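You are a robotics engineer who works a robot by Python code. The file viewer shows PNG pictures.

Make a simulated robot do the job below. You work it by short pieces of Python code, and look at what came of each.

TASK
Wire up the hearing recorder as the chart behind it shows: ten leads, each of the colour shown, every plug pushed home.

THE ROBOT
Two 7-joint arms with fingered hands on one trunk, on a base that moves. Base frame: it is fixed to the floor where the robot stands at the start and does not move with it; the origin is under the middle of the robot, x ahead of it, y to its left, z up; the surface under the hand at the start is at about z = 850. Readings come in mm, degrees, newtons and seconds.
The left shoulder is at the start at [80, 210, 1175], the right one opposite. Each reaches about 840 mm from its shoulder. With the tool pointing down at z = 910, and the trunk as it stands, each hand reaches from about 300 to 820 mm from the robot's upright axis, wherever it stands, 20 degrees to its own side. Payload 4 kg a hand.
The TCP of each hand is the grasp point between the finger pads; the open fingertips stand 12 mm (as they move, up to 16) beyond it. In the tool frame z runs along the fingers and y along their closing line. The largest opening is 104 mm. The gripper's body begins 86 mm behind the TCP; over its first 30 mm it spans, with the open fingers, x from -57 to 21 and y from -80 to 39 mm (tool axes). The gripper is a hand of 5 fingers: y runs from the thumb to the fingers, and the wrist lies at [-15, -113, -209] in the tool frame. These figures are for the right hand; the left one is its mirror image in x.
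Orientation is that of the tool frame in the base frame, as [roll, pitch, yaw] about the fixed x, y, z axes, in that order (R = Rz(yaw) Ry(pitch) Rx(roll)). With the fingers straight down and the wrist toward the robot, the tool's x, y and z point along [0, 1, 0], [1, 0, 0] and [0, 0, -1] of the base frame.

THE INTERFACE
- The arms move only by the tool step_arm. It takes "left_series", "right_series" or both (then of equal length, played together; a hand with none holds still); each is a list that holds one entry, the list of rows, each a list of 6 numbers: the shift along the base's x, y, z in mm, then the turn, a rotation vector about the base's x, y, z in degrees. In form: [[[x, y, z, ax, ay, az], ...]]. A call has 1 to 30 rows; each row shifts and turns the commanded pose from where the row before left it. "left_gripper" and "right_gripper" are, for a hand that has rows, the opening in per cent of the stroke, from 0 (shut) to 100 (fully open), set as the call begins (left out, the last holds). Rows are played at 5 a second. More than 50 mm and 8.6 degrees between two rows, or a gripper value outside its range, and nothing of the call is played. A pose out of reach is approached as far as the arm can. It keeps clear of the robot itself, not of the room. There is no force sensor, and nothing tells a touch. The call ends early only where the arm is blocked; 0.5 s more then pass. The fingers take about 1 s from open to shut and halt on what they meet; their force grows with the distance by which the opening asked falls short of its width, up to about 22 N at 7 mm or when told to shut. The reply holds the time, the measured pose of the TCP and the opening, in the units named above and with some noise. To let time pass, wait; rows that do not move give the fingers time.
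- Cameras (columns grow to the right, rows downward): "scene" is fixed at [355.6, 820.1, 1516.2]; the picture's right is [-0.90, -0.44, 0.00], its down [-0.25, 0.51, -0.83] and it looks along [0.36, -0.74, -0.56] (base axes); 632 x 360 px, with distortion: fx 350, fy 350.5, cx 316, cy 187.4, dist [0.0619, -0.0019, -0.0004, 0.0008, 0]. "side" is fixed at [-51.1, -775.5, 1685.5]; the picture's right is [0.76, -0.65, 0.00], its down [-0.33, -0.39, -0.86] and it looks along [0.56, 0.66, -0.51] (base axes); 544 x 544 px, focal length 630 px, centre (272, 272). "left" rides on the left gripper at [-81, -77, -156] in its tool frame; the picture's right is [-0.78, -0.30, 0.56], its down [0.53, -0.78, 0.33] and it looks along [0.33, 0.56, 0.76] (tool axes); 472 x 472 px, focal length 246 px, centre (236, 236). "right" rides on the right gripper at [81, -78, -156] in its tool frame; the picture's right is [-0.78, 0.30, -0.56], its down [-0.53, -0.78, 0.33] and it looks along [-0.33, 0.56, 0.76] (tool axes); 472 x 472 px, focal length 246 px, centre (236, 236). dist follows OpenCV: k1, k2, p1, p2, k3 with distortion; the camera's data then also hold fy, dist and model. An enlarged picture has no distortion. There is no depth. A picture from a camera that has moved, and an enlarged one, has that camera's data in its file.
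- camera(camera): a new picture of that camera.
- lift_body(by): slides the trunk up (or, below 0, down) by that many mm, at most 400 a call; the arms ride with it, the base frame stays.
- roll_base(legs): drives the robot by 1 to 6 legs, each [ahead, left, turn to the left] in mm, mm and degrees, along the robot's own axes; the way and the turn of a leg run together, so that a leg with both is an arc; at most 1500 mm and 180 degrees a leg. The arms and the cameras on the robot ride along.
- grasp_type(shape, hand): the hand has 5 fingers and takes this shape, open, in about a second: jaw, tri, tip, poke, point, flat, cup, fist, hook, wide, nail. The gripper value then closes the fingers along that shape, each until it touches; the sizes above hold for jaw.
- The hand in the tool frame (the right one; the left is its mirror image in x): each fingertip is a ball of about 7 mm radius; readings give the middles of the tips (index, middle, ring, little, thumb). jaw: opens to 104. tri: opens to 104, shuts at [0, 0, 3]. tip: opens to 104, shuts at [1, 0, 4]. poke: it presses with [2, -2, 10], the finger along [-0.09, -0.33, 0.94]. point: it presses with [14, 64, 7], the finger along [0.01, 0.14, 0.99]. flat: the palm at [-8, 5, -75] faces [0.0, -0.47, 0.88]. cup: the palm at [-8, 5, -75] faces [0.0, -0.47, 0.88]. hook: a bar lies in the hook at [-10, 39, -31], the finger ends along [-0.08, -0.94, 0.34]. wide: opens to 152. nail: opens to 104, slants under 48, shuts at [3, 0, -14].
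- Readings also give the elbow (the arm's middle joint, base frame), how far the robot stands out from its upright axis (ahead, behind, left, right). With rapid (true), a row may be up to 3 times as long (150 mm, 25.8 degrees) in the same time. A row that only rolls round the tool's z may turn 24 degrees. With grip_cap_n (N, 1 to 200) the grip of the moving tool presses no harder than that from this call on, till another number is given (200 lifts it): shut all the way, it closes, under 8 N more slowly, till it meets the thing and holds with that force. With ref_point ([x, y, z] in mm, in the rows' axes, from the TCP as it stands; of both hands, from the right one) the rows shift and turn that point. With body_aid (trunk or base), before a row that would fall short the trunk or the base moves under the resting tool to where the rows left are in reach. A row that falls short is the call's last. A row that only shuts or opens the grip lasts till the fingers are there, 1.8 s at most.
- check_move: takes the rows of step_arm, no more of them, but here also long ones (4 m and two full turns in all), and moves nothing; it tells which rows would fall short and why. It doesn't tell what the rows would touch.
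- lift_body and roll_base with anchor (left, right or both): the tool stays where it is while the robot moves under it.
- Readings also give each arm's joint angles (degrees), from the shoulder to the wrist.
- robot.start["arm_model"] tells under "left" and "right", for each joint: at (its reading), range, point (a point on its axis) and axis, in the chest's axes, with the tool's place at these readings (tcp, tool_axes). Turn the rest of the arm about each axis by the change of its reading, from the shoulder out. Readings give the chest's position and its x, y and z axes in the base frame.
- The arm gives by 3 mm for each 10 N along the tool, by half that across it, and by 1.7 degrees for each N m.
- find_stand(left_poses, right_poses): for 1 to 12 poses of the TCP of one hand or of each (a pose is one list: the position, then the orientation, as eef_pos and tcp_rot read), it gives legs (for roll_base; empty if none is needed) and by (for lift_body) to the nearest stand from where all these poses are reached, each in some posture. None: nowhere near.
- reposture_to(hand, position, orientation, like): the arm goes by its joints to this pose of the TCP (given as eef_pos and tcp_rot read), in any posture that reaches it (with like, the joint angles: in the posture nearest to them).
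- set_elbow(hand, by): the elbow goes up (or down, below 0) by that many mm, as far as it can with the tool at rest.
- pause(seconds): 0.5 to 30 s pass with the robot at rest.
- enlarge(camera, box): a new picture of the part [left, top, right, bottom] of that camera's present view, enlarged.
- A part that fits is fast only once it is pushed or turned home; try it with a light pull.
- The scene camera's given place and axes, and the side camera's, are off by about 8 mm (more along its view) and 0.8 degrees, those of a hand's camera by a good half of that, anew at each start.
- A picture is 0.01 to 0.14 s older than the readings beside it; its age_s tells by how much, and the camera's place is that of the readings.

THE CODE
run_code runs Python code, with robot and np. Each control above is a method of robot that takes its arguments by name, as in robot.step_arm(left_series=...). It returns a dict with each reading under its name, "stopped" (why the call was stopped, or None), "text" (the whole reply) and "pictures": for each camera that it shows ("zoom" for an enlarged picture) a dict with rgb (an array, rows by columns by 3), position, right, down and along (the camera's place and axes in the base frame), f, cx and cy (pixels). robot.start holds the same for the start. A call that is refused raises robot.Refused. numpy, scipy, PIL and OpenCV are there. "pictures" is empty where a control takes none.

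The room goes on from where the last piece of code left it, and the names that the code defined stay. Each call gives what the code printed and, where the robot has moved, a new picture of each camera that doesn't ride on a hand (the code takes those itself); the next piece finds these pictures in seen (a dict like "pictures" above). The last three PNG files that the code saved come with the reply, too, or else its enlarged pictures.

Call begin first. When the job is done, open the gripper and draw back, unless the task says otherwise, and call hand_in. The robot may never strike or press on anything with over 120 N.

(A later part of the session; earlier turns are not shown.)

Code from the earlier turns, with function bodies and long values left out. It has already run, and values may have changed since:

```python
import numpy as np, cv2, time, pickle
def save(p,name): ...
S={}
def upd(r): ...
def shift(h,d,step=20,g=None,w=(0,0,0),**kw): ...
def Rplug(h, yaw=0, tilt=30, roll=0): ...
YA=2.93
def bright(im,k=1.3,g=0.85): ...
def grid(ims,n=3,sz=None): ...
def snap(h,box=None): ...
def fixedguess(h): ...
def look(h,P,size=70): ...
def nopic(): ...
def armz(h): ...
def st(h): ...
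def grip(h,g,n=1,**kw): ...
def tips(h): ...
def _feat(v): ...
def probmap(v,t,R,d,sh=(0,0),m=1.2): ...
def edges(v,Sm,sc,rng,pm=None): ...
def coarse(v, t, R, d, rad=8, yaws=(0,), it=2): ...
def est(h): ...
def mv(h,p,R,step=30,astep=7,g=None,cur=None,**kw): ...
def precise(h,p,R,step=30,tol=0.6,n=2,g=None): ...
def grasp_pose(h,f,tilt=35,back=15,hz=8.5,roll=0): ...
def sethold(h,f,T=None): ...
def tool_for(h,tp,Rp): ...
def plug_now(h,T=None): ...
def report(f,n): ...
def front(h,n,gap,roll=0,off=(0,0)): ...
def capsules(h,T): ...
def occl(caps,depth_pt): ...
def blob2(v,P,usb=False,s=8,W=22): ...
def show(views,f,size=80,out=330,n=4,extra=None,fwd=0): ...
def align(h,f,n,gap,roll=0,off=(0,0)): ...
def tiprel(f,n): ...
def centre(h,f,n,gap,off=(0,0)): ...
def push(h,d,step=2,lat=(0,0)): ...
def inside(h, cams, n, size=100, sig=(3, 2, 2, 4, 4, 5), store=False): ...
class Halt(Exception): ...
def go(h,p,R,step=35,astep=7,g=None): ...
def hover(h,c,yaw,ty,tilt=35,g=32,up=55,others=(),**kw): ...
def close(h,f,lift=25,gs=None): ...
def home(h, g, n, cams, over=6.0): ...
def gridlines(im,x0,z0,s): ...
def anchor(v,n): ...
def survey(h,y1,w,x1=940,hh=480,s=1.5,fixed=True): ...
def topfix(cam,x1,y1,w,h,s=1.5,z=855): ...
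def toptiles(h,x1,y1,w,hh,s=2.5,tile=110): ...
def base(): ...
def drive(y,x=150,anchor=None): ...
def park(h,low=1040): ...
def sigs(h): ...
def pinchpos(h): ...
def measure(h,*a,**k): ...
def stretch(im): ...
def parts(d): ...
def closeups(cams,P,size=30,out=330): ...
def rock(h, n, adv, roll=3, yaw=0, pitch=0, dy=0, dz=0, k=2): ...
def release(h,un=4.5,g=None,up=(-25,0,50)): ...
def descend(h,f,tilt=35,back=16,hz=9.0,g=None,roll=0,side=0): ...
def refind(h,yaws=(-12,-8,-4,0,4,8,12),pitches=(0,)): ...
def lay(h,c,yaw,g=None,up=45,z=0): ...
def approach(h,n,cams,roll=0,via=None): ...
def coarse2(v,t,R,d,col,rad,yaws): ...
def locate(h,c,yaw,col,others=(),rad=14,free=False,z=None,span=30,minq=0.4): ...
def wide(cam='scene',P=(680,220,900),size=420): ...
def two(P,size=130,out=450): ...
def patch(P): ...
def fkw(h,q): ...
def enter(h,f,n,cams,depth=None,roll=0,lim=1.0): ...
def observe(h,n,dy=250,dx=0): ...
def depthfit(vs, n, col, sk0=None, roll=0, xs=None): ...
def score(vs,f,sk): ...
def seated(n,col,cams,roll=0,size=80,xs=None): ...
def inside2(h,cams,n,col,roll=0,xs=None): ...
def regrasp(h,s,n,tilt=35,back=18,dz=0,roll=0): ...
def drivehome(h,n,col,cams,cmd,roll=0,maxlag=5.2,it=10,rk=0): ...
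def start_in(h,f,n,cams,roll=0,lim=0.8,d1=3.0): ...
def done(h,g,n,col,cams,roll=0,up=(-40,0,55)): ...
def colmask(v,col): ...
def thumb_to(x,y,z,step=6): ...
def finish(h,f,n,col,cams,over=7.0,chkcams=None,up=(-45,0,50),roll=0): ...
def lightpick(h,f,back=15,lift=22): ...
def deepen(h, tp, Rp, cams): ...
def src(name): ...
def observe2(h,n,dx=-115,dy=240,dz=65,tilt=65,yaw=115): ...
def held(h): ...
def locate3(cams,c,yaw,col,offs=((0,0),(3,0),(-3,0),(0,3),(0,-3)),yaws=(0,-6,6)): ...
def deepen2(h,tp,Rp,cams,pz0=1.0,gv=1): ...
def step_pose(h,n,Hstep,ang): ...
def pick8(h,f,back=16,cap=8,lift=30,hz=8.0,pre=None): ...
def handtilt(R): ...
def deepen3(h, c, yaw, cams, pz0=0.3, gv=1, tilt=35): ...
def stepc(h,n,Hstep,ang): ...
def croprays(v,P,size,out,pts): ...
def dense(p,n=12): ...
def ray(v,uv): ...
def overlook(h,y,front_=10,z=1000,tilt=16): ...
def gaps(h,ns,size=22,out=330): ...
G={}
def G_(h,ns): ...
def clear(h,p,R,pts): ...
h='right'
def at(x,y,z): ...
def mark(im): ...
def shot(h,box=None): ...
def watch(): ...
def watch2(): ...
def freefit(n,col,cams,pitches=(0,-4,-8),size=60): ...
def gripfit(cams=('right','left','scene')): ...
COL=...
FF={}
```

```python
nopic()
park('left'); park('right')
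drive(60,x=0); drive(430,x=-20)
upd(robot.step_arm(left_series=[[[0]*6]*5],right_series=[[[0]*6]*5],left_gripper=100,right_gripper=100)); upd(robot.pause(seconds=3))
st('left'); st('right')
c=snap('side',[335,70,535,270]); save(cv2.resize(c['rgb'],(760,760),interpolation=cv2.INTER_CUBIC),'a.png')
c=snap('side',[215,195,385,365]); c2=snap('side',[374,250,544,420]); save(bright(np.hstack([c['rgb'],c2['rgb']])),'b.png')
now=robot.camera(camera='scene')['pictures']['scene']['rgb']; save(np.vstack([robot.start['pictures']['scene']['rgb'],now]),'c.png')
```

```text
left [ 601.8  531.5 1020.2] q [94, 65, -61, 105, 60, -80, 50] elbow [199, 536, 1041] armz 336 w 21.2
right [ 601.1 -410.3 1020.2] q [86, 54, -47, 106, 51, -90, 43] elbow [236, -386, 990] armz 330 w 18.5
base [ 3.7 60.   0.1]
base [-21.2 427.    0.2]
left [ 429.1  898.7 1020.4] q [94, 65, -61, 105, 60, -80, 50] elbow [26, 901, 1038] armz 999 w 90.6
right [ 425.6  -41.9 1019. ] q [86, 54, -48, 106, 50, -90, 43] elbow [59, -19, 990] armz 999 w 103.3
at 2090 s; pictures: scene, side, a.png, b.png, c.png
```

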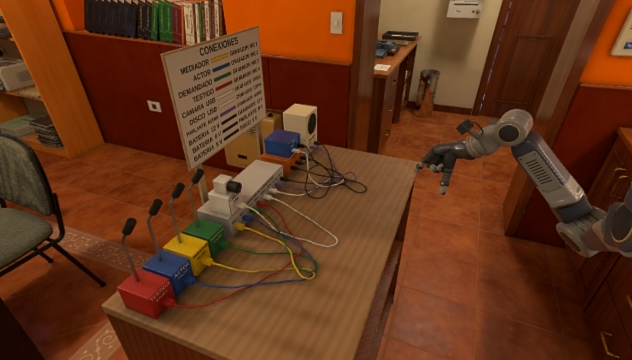

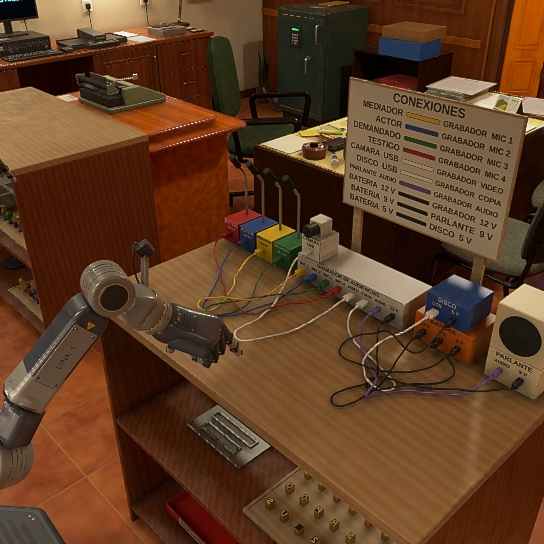

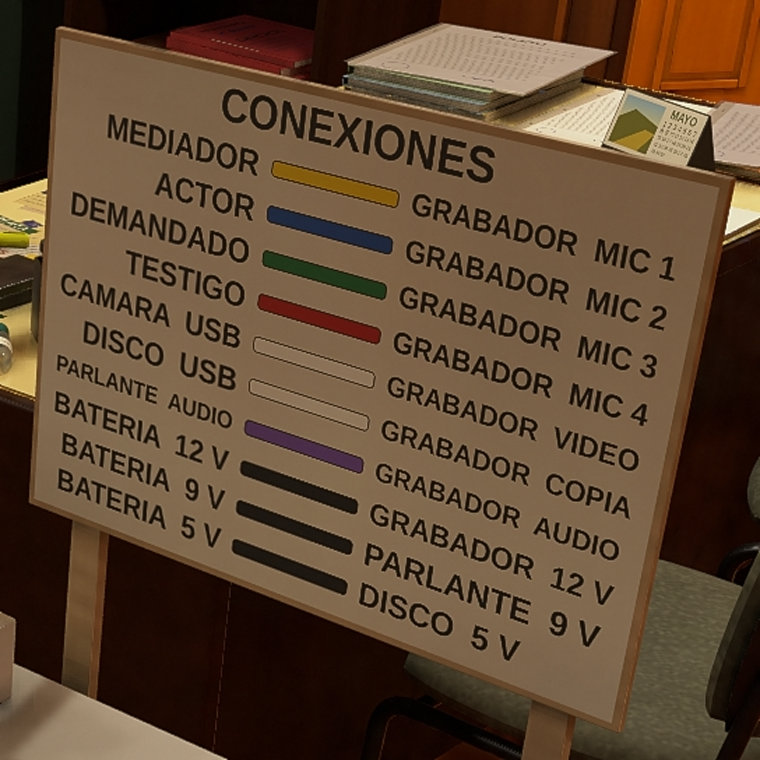

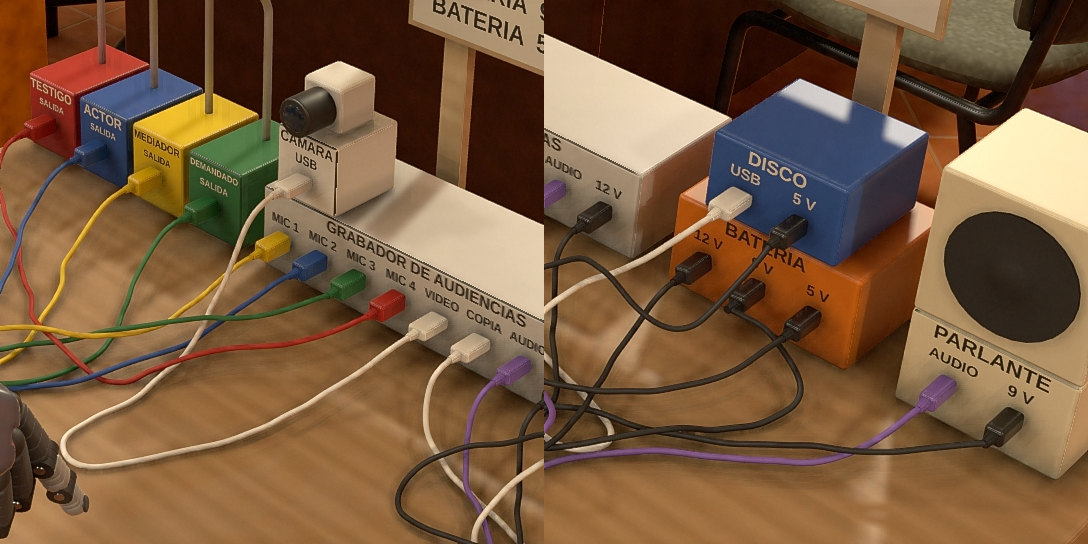

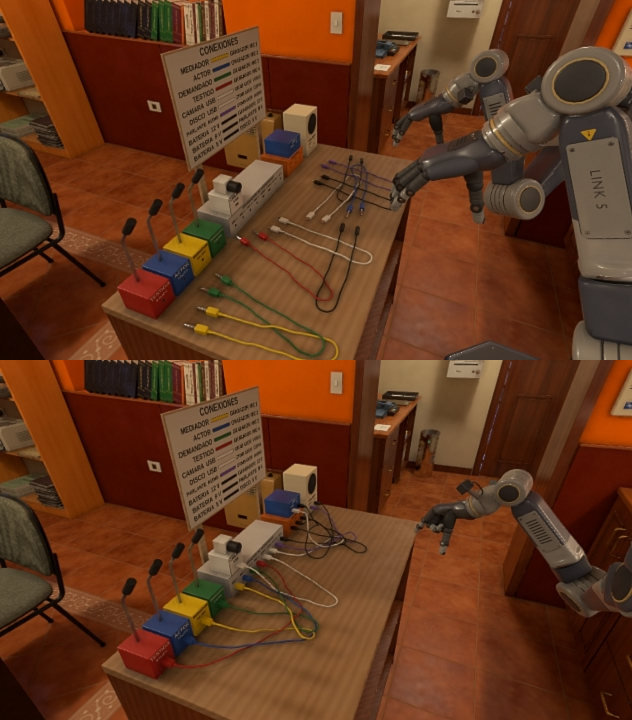

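```python
nopic()
sd_=fixedguess('side')
for uv,z in(((52,355),0),):
    o,d_=ray(sd_,uv); Pf=o+d_*(z-o[2])/d_[2]; print('cabinet foot',Pf)
o,d_=ray(sd_,(15,172)); s_=np.hypot(*(Pf-o)[:2])/np.hypot(*d_[:2]); print('top corner',o+d_*s_); zt=(o+d_*s_)[2]
o,d_=ray(sd_,(148,137)); print('other top corner',o+d_*(zt-o[2])/d_[2])
upd(robot.pause(seconds=1)); print(S['left_gripper_width'],S['right_gripper_width'])
save(bright(robot.camera(camera='left')['pictures']['left']['rgb']),'a.png')
```

```text
cabinet foot [ 628.18 1489.18    0.  ]
top corner [ 643.76 1484.49  837.16]
other top corner [1217.73 1509.47  837.16]
90.6 103.3
at 2093 s; pictures: scene, side, a.png
```

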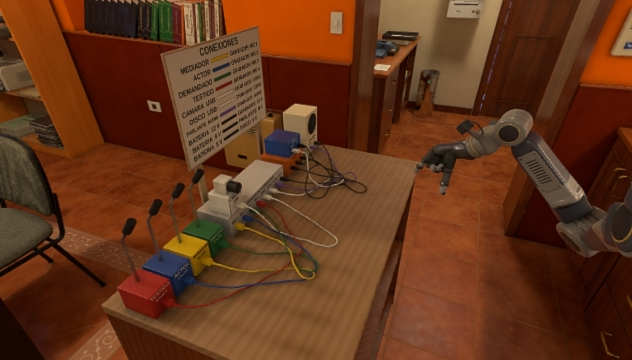

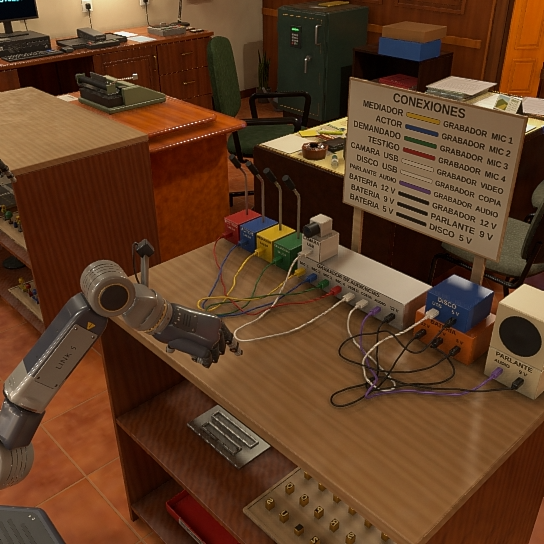

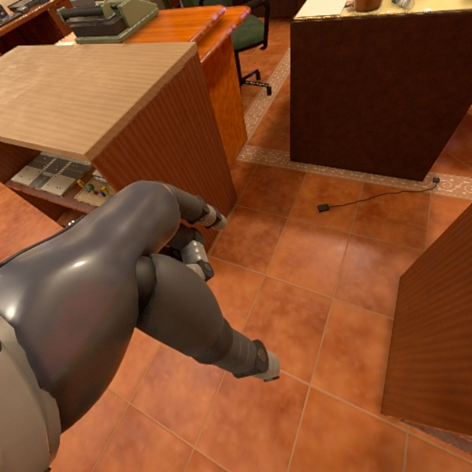

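Request:
hand_in()

```text
Handed in.
```

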